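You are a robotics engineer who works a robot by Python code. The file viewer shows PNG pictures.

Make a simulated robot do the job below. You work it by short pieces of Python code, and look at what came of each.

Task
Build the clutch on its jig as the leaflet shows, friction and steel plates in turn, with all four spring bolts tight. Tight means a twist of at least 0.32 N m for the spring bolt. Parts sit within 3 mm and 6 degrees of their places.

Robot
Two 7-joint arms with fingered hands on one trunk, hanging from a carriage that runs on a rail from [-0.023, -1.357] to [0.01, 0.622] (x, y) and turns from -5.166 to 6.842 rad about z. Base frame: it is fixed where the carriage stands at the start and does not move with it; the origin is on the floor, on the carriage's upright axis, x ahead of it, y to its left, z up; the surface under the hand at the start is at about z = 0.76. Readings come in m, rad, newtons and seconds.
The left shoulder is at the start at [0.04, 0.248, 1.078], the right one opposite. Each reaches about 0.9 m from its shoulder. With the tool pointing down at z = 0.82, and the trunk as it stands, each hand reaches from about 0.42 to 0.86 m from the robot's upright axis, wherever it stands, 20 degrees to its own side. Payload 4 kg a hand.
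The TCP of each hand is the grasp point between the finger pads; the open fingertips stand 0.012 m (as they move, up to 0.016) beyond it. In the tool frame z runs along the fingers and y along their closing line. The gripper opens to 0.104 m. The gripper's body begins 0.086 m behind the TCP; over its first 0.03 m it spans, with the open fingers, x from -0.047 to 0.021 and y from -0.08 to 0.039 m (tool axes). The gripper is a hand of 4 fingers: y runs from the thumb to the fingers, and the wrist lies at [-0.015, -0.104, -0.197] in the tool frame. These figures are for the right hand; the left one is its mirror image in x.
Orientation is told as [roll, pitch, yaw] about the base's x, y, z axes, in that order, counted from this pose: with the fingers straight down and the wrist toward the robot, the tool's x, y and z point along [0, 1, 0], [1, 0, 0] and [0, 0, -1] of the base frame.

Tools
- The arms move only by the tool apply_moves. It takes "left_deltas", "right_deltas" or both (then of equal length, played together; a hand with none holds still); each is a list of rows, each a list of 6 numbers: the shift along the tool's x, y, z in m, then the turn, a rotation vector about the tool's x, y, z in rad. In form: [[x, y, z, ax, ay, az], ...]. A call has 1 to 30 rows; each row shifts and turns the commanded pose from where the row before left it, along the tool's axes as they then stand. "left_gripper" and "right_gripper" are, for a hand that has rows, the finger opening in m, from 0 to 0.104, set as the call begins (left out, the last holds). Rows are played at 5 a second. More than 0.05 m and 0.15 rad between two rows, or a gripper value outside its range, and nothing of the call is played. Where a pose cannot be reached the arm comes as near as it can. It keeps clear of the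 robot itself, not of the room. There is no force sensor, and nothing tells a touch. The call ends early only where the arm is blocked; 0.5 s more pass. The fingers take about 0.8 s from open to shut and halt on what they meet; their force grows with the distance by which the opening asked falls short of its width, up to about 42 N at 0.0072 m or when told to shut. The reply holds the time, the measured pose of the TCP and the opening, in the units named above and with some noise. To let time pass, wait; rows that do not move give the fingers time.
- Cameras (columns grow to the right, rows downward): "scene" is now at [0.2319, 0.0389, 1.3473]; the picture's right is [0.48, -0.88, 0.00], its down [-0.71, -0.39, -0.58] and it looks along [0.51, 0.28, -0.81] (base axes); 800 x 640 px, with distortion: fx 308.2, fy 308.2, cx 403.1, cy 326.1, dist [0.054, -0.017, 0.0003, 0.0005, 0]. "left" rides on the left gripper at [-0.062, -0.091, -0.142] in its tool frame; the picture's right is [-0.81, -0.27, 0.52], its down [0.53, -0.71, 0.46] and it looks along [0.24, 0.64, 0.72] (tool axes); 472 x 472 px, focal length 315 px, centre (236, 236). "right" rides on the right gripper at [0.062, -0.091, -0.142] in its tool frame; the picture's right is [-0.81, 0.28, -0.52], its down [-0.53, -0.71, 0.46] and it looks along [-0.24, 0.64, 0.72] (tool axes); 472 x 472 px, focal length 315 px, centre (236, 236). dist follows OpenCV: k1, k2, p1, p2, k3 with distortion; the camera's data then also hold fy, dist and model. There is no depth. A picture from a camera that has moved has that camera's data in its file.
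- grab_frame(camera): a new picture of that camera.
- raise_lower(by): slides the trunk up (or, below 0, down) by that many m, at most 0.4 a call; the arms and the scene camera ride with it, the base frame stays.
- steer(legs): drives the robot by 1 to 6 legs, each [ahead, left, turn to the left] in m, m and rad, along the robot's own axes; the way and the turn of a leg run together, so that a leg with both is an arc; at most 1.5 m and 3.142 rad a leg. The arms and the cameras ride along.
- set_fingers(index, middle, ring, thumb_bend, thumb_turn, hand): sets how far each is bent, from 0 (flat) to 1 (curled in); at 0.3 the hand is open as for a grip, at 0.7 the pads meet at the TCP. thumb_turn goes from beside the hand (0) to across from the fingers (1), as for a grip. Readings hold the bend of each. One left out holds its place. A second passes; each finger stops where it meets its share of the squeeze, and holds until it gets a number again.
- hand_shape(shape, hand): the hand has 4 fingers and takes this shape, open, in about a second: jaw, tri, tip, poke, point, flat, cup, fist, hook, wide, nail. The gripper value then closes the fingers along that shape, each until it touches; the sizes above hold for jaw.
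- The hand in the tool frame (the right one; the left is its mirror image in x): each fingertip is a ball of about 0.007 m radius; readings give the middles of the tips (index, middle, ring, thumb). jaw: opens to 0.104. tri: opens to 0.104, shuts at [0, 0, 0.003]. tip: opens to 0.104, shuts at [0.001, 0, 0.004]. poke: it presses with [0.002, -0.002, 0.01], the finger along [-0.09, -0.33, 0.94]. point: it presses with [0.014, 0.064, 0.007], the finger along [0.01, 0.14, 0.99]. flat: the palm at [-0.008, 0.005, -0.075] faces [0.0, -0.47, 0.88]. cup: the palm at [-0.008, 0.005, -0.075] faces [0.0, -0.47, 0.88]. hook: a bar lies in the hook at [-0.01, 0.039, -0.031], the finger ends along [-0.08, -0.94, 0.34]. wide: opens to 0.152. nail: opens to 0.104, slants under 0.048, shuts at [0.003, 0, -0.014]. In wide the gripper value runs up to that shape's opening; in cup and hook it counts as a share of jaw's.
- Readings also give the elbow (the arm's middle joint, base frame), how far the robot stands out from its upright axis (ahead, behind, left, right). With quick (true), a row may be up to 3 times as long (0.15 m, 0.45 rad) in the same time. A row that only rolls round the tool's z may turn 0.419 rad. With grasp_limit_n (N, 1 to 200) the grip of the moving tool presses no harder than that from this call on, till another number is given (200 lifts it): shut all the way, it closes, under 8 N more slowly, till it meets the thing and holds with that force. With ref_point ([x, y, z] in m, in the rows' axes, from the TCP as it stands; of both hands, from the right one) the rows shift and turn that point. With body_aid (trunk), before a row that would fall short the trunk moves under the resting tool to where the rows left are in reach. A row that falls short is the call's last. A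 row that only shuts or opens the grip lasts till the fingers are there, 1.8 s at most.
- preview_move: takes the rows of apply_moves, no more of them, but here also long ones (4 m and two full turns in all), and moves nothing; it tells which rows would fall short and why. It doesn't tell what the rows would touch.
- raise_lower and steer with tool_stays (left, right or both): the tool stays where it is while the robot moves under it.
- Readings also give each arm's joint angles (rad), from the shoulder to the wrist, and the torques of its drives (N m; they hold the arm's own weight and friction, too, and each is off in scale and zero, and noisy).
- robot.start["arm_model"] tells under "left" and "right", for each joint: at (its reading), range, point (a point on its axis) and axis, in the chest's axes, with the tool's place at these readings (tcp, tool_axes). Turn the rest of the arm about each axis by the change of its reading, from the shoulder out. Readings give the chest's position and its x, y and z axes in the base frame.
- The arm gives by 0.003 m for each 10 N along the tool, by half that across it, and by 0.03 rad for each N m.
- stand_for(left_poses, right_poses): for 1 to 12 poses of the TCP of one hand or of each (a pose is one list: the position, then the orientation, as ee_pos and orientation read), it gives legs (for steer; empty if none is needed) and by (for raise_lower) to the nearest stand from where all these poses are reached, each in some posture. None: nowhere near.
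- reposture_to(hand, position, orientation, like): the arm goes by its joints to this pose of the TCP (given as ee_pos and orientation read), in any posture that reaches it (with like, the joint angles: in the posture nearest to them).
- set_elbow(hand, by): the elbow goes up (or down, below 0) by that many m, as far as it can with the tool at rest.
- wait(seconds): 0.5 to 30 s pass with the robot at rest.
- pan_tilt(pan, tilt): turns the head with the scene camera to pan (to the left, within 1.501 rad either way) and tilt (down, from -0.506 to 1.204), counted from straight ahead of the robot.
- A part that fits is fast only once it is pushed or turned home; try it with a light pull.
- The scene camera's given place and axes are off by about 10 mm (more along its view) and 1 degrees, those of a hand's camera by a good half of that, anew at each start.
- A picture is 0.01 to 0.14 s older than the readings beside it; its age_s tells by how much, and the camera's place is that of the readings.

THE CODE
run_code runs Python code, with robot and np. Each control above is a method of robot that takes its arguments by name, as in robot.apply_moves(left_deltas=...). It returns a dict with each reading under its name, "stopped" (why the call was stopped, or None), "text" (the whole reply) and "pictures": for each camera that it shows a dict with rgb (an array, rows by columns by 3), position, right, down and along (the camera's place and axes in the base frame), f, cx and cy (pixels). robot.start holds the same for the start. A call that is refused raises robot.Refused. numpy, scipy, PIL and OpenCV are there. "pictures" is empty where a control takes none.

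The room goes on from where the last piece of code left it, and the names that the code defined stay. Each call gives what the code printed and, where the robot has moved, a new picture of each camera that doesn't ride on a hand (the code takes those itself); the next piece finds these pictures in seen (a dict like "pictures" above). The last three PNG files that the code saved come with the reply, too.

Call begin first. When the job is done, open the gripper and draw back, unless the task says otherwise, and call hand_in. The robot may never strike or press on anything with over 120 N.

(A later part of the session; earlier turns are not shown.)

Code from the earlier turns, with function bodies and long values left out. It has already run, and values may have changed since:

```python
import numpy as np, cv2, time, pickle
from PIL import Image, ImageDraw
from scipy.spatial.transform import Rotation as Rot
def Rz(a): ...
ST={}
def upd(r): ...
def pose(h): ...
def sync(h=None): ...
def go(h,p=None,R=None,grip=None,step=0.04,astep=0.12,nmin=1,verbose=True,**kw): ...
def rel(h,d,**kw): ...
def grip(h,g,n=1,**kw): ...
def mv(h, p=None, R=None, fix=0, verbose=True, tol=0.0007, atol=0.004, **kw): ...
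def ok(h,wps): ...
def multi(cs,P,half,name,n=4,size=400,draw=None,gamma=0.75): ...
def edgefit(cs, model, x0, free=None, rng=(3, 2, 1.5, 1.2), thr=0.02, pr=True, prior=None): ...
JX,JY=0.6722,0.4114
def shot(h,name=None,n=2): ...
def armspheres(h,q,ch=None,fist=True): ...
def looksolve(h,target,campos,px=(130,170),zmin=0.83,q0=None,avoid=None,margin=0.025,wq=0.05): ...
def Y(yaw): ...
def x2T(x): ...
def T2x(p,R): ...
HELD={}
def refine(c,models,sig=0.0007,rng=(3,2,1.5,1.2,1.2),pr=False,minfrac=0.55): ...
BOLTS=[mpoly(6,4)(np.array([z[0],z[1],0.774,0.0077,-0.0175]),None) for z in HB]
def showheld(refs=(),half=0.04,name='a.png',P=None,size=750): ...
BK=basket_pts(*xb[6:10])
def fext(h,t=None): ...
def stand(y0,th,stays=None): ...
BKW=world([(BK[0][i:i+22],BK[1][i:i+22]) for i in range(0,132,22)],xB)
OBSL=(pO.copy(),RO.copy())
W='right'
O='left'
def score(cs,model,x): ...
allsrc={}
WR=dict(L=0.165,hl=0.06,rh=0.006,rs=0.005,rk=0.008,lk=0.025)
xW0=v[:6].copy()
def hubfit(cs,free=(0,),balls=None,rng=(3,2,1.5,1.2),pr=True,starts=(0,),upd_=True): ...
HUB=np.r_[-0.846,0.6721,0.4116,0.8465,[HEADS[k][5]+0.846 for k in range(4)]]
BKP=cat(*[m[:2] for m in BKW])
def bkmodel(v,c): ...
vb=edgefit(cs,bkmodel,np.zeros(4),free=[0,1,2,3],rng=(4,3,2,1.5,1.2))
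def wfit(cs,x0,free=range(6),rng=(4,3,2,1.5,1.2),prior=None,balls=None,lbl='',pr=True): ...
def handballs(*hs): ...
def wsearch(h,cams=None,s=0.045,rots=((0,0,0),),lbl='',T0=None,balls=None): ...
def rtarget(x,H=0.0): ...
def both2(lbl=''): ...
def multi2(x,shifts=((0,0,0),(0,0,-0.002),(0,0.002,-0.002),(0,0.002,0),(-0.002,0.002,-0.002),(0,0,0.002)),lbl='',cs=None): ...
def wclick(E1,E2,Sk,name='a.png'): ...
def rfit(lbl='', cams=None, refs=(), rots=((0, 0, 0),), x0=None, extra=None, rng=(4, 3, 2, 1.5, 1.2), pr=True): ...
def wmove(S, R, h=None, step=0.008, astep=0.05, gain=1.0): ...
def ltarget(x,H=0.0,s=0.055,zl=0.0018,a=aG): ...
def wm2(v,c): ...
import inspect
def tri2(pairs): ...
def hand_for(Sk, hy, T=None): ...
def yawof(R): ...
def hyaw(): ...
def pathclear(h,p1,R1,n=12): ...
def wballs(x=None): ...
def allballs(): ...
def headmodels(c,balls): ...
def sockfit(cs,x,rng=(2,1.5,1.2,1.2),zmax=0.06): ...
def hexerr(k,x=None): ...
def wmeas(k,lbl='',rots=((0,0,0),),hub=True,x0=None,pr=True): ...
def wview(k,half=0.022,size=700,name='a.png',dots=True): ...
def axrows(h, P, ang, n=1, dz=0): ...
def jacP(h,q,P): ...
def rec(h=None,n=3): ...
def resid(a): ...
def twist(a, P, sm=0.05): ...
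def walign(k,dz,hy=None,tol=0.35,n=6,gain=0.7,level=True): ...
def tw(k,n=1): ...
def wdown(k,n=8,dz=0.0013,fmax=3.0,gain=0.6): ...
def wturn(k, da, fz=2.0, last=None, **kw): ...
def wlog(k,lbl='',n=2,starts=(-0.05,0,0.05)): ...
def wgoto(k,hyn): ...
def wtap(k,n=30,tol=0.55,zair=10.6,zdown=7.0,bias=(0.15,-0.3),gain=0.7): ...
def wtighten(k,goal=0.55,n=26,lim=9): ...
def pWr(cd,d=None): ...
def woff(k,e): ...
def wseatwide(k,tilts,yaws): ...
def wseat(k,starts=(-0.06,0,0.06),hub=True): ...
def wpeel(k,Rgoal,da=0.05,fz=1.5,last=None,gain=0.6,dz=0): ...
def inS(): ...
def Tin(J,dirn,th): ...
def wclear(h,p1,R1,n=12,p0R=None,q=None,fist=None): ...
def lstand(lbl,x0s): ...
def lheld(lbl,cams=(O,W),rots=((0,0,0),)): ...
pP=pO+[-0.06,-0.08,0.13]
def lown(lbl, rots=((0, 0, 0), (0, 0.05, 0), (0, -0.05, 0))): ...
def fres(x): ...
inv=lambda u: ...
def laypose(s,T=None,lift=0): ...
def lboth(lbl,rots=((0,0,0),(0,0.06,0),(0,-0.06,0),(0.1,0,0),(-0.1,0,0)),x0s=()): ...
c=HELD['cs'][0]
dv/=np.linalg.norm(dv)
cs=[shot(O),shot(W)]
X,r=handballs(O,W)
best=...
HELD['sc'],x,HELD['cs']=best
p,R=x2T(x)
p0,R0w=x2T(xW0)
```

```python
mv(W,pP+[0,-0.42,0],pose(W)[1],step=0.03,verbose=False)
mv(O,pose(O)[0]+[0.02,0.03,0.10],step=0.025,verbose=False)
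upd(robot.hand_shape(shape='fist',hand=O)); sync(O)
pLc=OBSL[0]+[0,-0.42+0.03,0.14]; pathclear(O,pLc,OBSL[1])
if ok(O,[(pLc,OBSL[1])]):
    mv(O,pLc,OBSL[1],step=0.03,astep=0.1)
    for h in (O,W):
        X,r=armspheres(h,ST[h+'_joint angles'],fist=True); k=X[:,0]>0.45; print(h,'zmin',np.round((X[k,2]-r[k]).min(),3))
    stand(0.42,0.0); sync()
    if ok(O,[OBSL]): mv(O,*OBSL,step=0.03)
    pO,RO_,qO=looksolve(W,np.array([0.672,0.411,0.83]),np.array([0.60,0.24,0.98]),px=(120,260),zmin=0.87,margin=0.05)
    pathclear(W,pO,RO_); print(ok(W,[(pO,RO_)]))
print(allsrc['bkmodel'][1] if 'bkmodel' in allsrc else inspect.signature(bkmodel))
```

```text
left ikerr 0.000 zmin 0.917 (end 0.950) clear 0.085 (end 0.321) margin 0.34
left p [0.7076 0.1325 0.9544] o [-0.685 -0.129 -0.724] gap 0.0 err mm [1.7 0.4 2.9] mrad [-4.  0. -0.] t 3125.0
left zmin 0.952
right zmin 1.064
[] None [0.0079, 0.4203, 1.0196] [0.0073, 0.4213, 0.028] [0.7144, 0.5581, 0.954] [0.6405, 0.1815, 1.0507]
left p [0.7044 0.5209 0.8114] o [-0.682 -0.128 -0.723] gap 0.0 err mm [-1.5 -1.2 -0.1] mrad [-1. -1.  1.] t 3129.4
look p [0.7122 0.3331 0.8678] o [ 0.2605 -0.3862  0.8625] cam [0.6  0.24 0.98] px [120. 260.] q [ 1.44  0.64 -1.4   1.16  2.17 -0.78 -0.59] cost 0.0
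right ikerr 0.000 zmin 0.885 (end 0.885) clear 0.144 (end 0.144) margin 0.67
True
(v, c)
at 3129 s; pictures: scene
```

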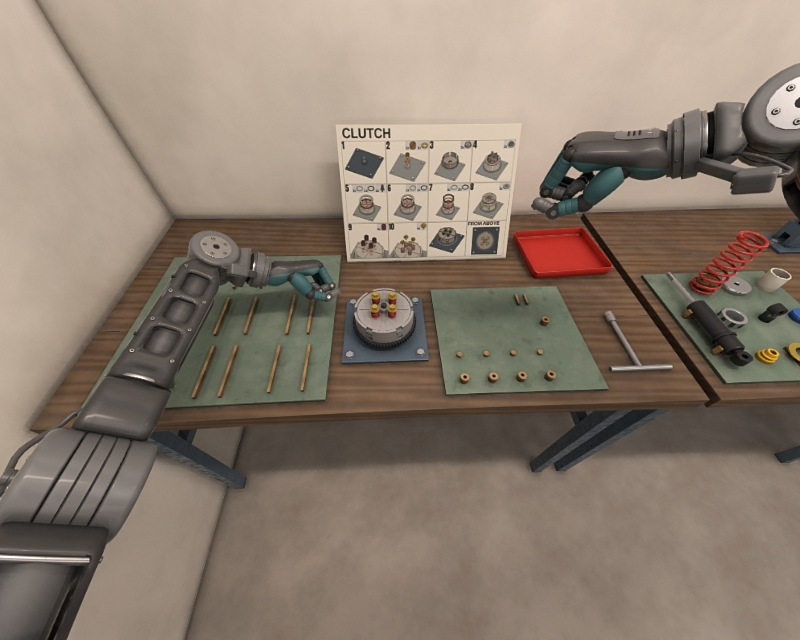

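```python
mv(W,pO,RO_,step=0.03,astep=0.1)
cs=[refine(shot(h),BOLTS,pr=True) for h in (O,W)]
v,cc=hubfit(cs,free=(0,),balls=handballs(O,W),starts=(-0.02,0,0.02,0.04)); v,cc=hubfit(cs,free=range(8),balls=handballs(O,W),upd_=False)
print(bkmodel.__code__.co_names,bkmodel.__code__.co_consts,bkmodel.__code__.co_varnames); print(BK)
Image.fromarray(np.hstack([c['rgb'] for c in cs])).save('b.png')
multi([(c['cam'],c) for c in cs],np.array([0.672,0.411,0.815]),0.085,'a.png',n=2,size=900)
import subprocess; print(subprocess.run('grep -n -A6 "def bkmodel" /workdir/runs/start0/lib*.py | head -30',shell=True,capture_output=True,text=True).stdout)
```

```text
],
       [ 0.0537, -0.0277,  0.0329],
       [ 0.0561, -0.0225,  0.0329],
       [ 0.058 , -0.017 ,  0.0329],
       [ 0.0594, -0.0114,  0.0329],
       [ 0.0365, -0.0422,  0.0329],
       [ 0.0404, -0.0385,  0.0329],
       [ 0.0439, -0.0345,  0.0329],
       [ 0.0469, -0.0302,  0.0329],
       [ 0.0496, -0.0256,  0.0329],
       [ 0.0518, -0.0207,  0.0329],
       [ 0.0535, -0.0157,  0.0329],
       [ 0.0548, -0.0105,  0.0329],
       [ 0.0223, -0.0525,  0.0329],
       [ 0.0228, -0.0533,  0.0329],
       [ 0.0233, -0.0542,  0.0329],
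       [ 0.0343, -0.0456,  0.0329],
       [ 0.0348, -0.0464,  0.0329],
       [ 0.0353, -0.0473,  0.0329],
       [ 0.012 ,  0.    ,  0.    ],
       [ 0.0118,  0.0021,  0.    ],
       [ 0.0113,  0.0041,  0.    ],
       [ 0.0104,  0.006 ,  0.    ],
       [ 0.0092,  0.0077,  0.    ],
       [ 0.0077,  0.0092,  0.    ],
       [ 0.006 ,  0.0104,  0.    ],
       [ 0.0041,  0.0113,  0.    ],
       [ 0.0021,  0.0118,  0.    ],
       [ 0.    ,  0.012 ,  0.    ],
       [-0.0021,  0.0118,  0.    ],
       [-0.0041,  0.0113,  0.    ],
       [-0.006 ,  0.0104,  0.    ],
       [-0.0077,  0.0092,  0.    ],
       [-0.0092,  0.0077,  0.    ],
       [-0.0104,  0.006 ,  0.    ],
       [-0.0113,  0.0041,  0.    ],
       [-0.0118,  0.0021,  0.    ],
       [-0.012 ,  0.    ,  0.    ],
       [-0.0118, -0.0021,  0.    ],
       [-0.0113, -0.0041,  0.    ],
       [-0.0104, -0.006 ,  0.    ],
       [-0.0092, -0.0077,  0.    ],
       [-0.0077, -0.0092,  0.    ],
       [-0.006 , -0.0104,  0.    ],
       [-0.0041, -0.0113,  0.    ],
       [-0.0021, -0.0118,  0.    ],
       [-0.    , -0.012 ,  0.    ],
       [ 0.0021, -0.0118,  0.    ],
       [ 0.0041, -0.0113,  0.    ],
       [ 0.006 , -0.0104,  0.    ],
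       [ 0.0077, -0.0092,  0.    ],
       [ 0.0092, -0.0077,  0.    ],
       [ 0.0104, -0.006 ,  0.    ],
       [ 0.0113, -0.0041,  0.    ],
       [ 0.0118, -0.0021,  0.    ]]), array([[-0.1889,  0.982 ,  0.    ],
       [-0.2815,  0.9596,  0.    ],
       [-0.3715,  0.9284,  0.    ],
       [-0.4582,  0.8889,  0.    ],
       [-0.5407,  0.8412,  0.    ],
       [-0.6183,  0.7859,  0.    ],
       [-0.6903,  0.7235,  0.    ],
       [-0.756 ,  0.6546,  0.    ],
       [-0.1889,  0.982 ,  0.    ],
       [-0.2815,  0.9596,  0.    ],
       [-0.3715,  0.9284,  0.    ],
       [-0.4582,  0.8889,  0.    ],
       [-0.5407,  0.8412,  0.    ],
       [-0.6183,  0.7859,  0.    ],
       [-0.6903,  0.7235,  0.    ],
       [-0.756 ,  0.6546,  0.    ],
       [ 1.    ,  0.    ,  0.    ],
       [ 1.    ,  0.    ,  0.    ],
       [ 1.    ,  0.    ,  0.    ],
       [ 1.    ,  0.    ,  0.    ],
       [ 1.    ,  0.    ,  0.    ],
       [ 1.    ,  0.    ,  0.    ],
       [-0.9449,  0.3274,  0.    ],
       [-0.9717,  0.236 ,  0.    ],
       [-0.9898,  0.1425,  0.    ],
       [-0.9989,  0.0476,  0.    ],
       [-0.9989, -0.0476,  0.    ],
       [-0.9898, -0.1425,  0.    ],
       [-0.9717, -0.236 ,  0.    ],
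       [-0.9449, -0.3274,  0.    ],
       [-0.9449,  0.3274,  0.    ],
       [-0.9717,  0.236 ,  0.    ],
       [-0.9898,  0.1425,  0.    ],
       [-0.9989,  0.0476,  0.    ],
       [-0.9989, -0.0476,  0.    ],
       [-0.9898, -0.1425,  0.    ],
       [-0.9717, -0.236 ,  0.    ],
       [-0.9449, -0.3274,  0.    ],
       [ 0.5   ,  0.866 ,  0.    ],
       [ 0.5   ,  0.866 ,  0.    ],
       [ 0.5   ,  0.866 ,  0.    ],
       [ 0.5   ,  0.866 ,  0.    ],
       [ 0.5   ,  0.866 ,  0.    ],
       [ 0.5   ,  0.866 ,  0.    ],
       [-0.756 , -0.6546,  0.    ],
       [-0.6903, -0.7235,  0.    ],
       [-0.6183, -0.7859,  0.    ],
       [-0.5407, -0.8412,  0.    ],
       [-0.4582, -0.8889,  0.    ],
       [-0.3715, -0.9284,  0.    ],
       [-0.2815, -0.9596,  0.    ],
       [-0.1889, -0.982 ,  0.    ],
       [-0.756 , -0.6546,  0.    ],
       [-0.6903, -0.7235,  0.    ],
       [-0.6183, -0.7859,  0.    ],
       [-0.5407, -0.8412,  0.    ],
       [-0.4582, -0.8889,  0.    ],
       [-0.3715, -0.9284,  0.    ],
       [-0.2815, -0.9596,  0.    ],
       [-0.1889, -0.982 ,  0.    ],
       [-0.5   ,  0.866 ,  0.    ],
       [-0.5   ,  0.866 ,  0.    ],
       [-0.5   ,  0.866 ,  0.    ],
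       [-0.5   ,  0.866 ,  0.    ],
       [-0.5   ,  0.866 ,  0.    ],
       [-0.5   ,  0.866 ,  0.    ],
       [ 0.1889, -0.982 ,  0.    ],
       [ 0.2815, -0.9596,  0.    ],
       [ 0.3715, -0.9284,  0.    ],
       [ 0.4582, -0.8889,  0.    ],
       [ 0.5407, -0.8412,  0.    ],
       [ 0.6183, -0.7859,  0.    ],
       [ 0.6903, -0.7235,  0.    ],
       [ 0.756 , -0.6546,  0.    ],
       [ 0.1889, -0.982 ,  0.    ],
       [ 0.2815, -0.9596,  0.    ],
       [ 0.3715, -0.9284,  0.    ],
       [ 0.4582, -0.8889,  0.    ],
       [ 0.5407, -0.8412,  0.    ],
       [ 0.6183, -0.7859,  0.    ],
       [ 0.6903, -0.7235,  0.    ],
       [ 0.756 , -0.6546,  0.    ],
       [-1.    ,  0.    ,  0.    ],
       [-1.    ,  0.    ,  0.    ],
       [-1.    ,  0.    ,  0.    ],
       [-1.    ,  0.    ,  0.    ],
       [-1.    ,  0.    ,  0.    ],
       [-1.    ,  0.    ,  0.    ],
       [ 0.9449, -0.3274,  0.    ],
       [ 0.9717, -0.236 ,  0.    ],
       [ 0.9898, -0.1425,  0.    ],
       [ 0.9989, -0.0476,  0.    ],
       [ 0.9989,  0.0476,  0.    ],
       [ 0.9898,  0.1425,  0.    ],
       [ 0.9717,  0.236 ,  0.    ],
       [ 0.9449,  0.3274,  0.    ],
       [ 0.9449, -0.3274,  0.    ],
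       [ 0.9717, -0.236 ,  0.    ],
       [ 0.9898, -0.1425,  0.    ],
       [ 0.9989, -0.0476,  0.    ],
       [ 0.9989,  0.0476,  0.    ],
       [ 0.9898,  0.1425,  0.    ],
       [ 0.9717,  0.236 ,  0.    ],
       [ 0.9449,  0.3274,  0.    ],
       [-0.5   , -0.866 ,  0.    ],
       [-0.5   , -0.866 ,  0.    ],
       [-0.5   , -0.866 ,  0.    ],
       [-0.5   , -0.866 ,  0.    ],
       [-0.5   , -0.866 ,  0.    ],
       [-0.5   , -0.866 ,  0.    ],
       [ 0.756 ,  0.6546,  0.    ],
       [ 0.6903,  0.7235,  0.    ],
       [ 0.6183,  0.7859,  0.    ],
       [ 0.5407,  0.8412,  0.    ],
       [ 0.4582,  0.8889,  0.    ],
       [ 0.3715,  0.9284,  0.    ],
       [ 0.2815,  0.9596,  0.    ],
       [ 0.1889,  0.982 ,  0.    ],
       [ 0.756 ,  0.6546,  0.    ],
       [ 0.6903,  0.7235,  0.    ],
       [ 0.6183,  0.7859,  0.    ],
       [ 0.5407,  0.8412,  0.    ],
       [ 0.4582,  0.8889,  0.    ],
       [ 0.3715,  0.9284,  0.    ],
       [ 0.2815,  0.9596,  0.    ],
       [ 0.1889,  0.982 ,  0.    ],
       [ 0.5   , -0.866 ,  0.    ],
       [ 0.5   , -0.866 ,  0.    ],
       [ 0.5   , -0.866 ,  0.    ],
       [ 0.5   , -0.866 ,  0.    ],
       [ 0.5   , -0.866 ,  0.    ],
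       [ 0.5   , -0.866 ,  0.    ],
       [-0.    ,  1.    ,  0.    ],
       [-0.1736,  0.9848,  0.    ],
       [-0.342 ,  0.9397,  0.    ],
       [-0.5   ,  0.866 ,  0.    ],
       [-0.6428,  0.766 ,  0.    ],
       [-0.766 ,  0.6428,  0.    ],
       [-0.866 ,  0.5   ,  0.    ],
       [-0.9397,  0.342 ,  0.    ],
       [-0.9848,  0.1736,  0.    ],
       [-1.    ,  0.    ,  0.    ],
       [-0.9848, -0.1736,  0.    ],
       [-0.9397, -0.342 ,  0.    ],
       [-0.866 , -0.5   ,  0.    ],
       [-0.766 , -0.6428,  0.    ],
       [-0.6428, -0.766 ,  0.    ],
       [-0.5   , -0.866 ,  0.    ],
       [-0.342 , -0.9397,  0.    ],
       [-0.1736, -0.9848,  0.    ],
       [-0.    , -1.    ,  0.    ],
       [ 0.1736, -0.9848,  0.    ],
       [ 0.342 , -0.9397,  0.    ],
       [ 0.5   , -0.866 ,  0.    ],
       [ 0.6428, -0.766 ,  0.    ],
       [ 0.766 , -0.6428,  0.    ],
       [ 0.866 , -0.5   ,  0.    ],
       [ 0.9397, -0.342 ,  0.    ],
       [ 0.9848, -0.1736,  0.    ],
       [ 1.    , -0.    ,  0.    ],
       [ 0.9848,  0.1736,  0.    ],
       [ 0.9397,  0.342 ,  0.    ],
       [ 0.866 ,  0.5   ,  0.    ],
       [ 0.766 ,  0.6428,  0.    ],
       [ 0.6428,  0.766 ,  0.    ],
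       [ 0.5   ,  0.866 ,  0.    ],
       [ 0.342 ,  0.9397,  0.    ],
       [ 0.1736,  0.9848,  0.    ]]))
at 3132 s; pictures: scene, b.png, a.png
```

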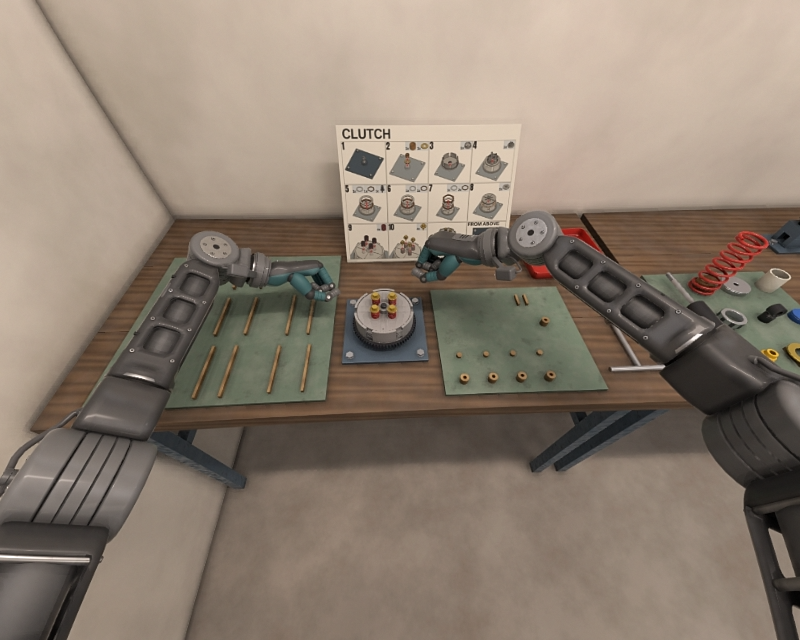

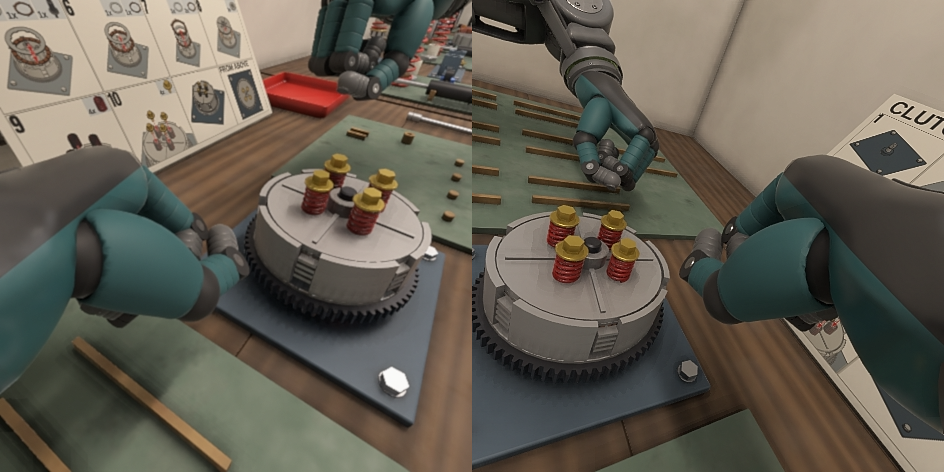

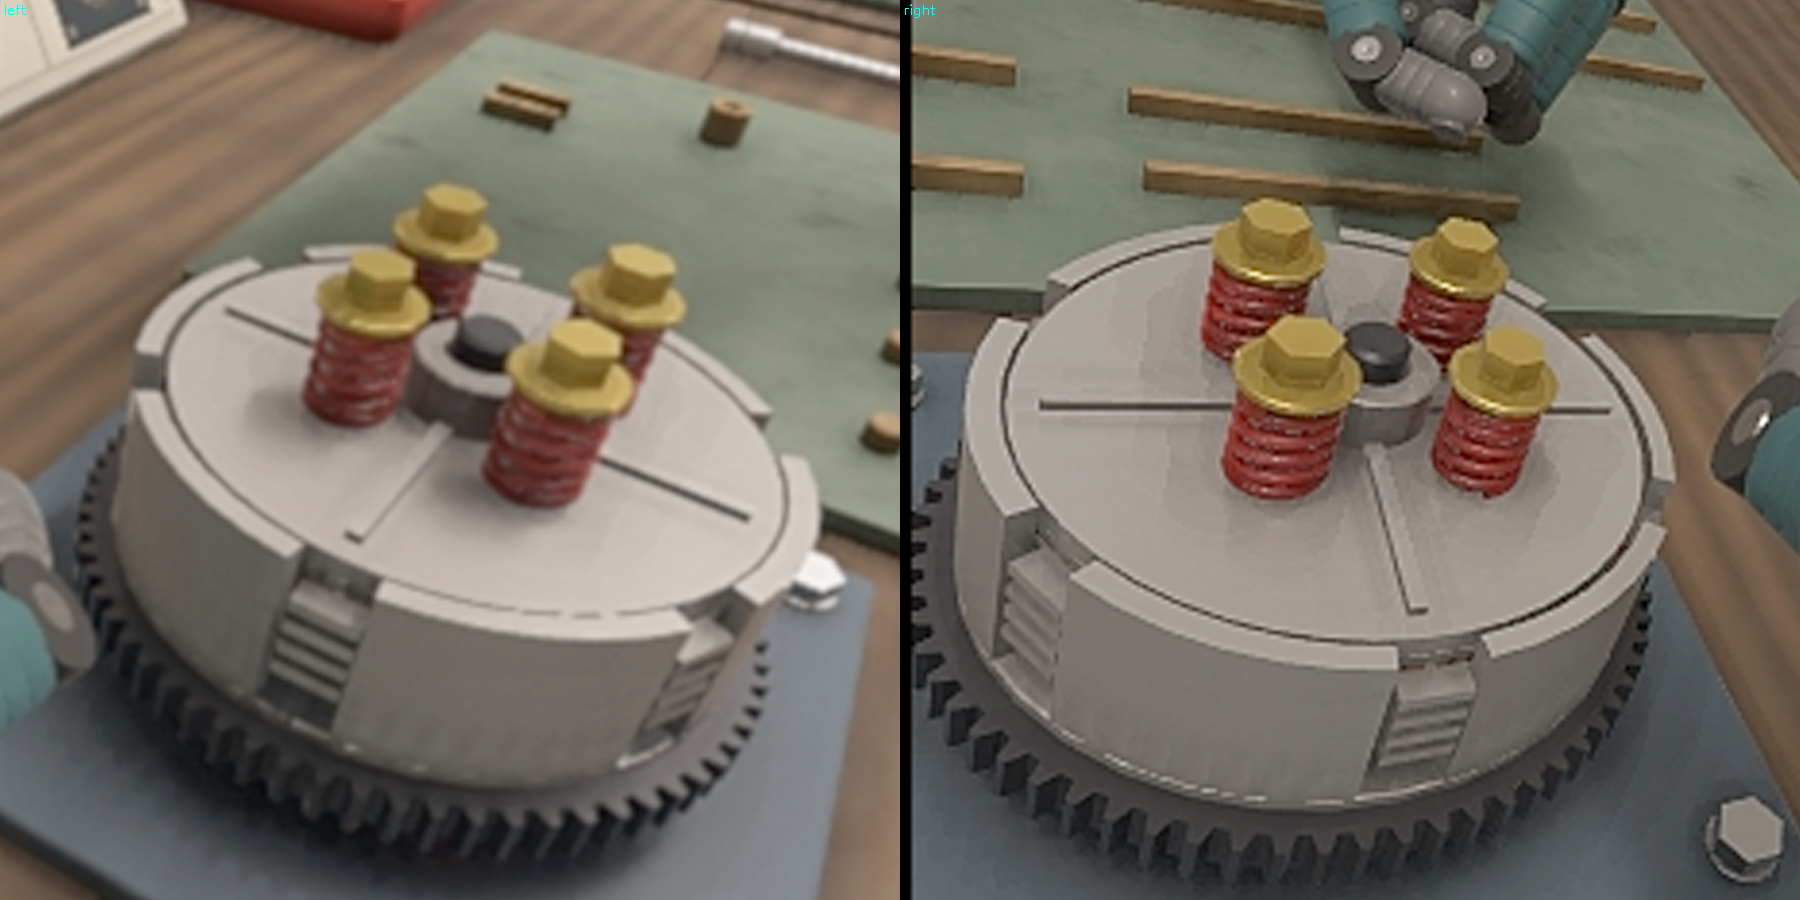

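```python
v,cc=hubfit(cs,free=(0,),balls=handballs(O,W),starts=(-0.02,0,0.02,0.04)); v,cc=hubfit(cs,free=range(8),balls=handballs(O,W),upd_=False); print(np.round(np.degrees(HUB[4:]),1))
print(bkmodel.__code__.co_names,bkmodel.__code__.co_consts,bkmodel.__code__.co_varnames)
print(BKW[0].shape,np.round(BKW[0].mean(0),4),np.round(BKW[0].max(0),4))
def bm(v,c):
    P,T=BKW; k=P[:,2]>P[:,2].max()-0.002; ctr=np.array([0.6719,0.4111,0]); Q=Rz(v[0]); return (P[k]-ctr)@Q.T+ctr+[v[1],v[2],v[3]],T[k]@Q.T
for s0 in (-0.03,0.0,0.03):
    vb=edgefit([dict(c) for c in cs],bm,np.array([s0,0,0,0.]),free=[0,1,2,3],rng=(3,2,1.5,1.2),pr=False); print(np.round(vb,4),'sc %.2f'%score(cs,bm,vb))
multi([(c['cam'],c) for c in cs],np.array([0.672,0.411,0.815]),0.085,'a.png',n=2,size=900,draw=[bm(vb,None)[0]])
```

```text
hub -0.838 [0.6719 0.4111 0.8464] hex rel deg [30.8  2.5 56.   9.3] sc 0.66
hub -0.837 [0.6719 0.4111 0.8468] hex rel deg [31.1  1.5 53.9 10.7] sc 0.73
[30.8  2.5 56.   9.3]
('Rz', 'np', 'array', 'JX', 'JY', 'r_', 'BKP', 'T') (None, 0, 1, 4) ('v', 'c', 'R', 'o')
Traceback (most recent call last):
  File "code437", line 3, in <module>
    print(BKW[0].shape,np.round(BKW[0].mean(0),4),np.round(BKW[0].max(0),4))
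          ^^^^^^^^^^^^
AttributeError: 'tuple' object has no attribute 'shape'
at 3132 s; pictures: none, as the robot has not moved
```

```python
print(len(BKW),[np.shape(b[0]) for b in BKW],np.shape(BKP[0]) if isinstance(BKP,tuple) else np.shape(BKP),JX,JY)
PB=np.vstack([b[0] for b in BKW]); TB=np.vstack([b[1] for b in BKW]); kk=PB[:,2]>PB[:,2].max()-0.002; print(kk.sum(),PB[:,2].max())
def bm(v,c):
    ctr=np.array([0.6719,0.4111,0]); Q=Rz(v[0]); return (PB[kk]-ctr)@Q.T+ctr+[v[1],v[2],v[3]],TB[kk]@Q.T
for s0 in (-0.03,0.0,0.03):
    vb=edgefit([dict(c) for c in cs],bm,np.array([s0,0,0,0.]),free=[0,1,2,3],rng=(3,2,1.5,1.2),pr=False); print(np.round(vb,4),'sc %.2f'%score(cs,bm,vb))
multi([(c['cam'],c) for c in cs],np.array([0.672,0.411,0.815]),0.085,'a.png',n=2,size=900,draw=[bm(vb,None)[0]])
```

```text
6 [(22, 3), (22, 3), (22, 3), (22, 3), (22, 3), (22, 3)] (132, 3) 0.6722 0.4114
132 0.8253881137999736
[ 0.01   -0.0004 -0.0004  0.0004] sc 0.73
[ 0.01   -0.0004 -0.0004  0.0004] sc 0.73
[ 0.0101 -0.0004 -0.0004  0.0004] sc 0.73
at 3132 s; pictures: a.png
```

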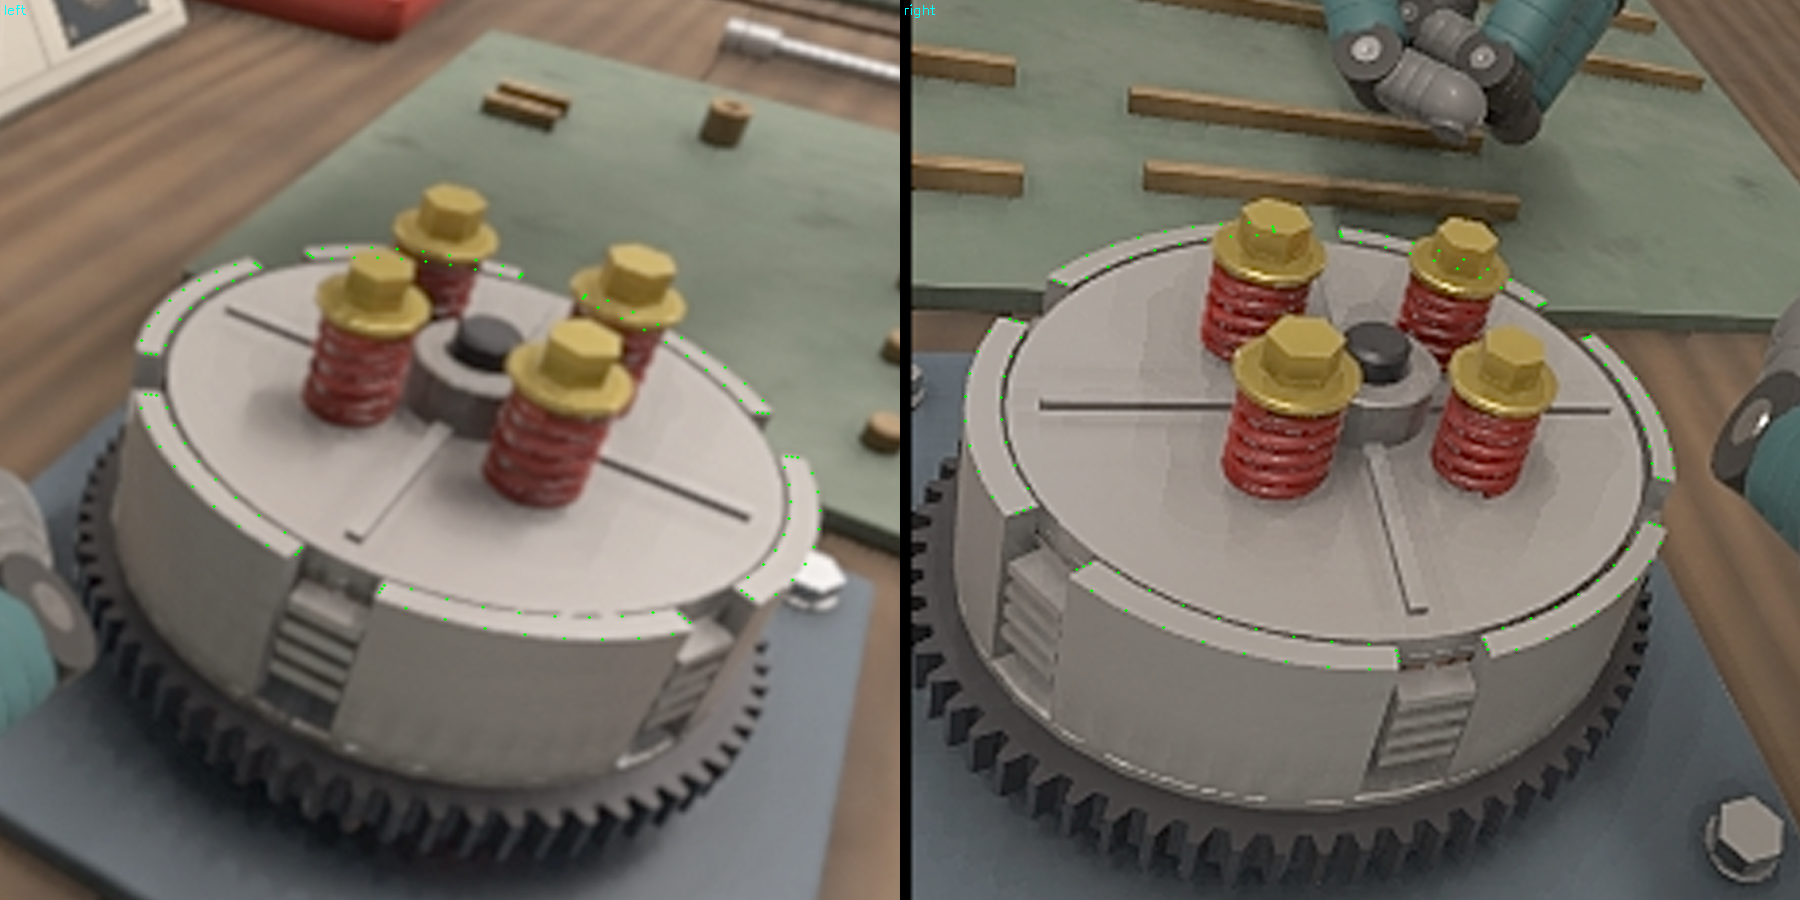

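```python
pl_,Rl_=pose(O); pr2,Rr2=pose(W)
tl=[(pl_+[0,0.03,0.12],Rl_),(np.array([0.55,0.66,1.02]),Y(-0.5))]; tr=[(pr2+[-0.02,-0.04,0.10],Rr2),(np.array([0.55,0.16,1.02]),Y(0.5))]
if ok(O,tl) and ok(W,tr):
    for h,t in ((O,tl),(W,tr)):
        sync(h)
        for p,R in t: go(h,p,R,step=0.03,astep=0.1,verbose=False)
        upd(robot.hand_shape(shape='jaw',hand=h)); sync(h); grip(h,0.09,n=2)
upd(robot.wait(seconds=3))
sc_=robot.grab_frame(camera='scene')['pictures']['scene']
Image.fromarray(cv2.resize(sc_['rgb'][110:430,130:730],(1800,960),interpolation=cv2.INTER_CUBIC)).save('a.png')
Image.fromarray(robot.start['pictures']['scene']['rgb']).save('b.png')
```

```text
left p [0.5527 0.6598 1.0211] o [ 0.     0.004 -0.501] gap 0.0922 err mm [-0.1  0.   0. ] mrad [0. 0. 0.] t 3137.6
right p [0.5486 0.1605 1.0211] o [ 0.001 -0.004  0.5  ] gap 0.0889 err mm [0. 0. 0.] mrad [0. 0. 0.] t 3142.9
at 3146 s; pictures: scene, a.png, b.png
```

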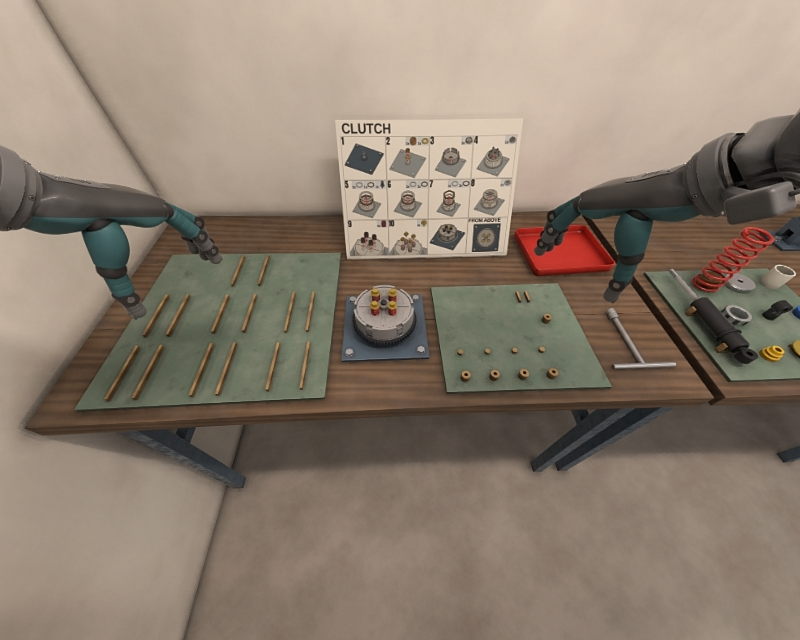

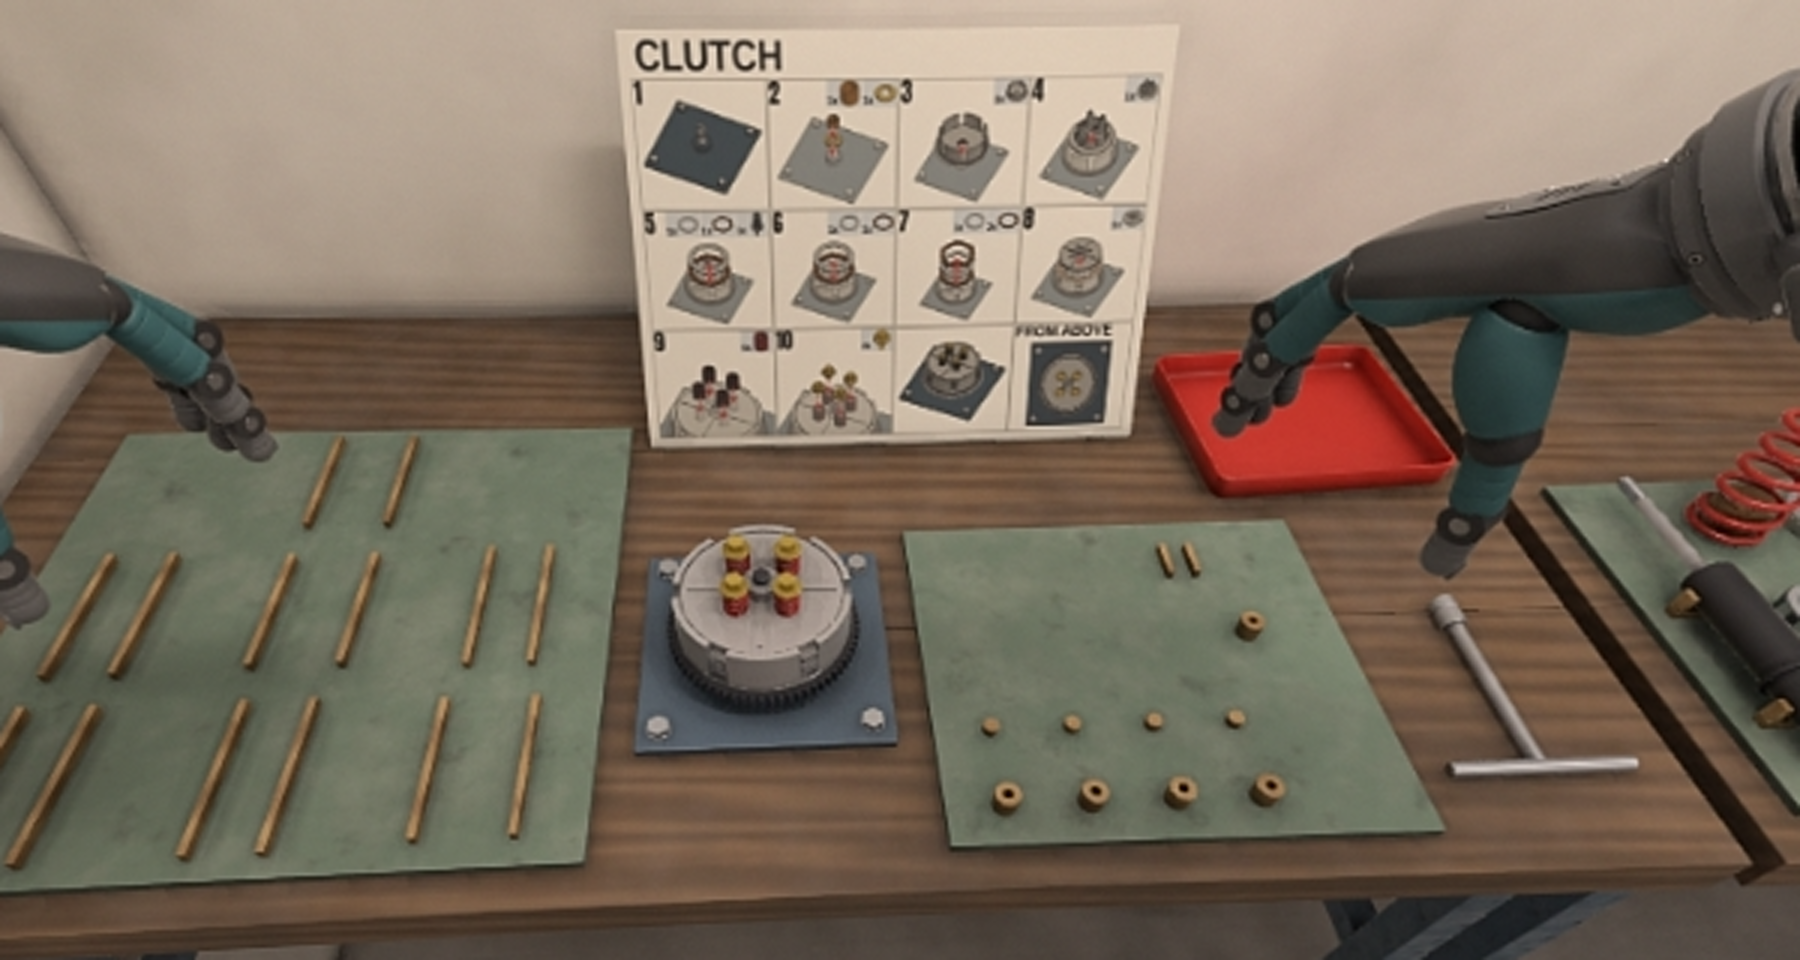

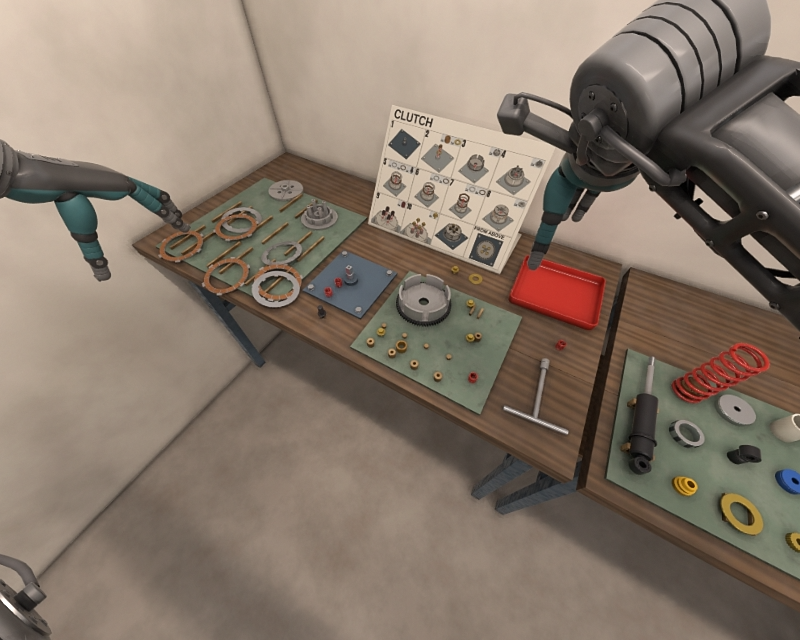

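Request:
hand_in()

```text
Handed in.
```

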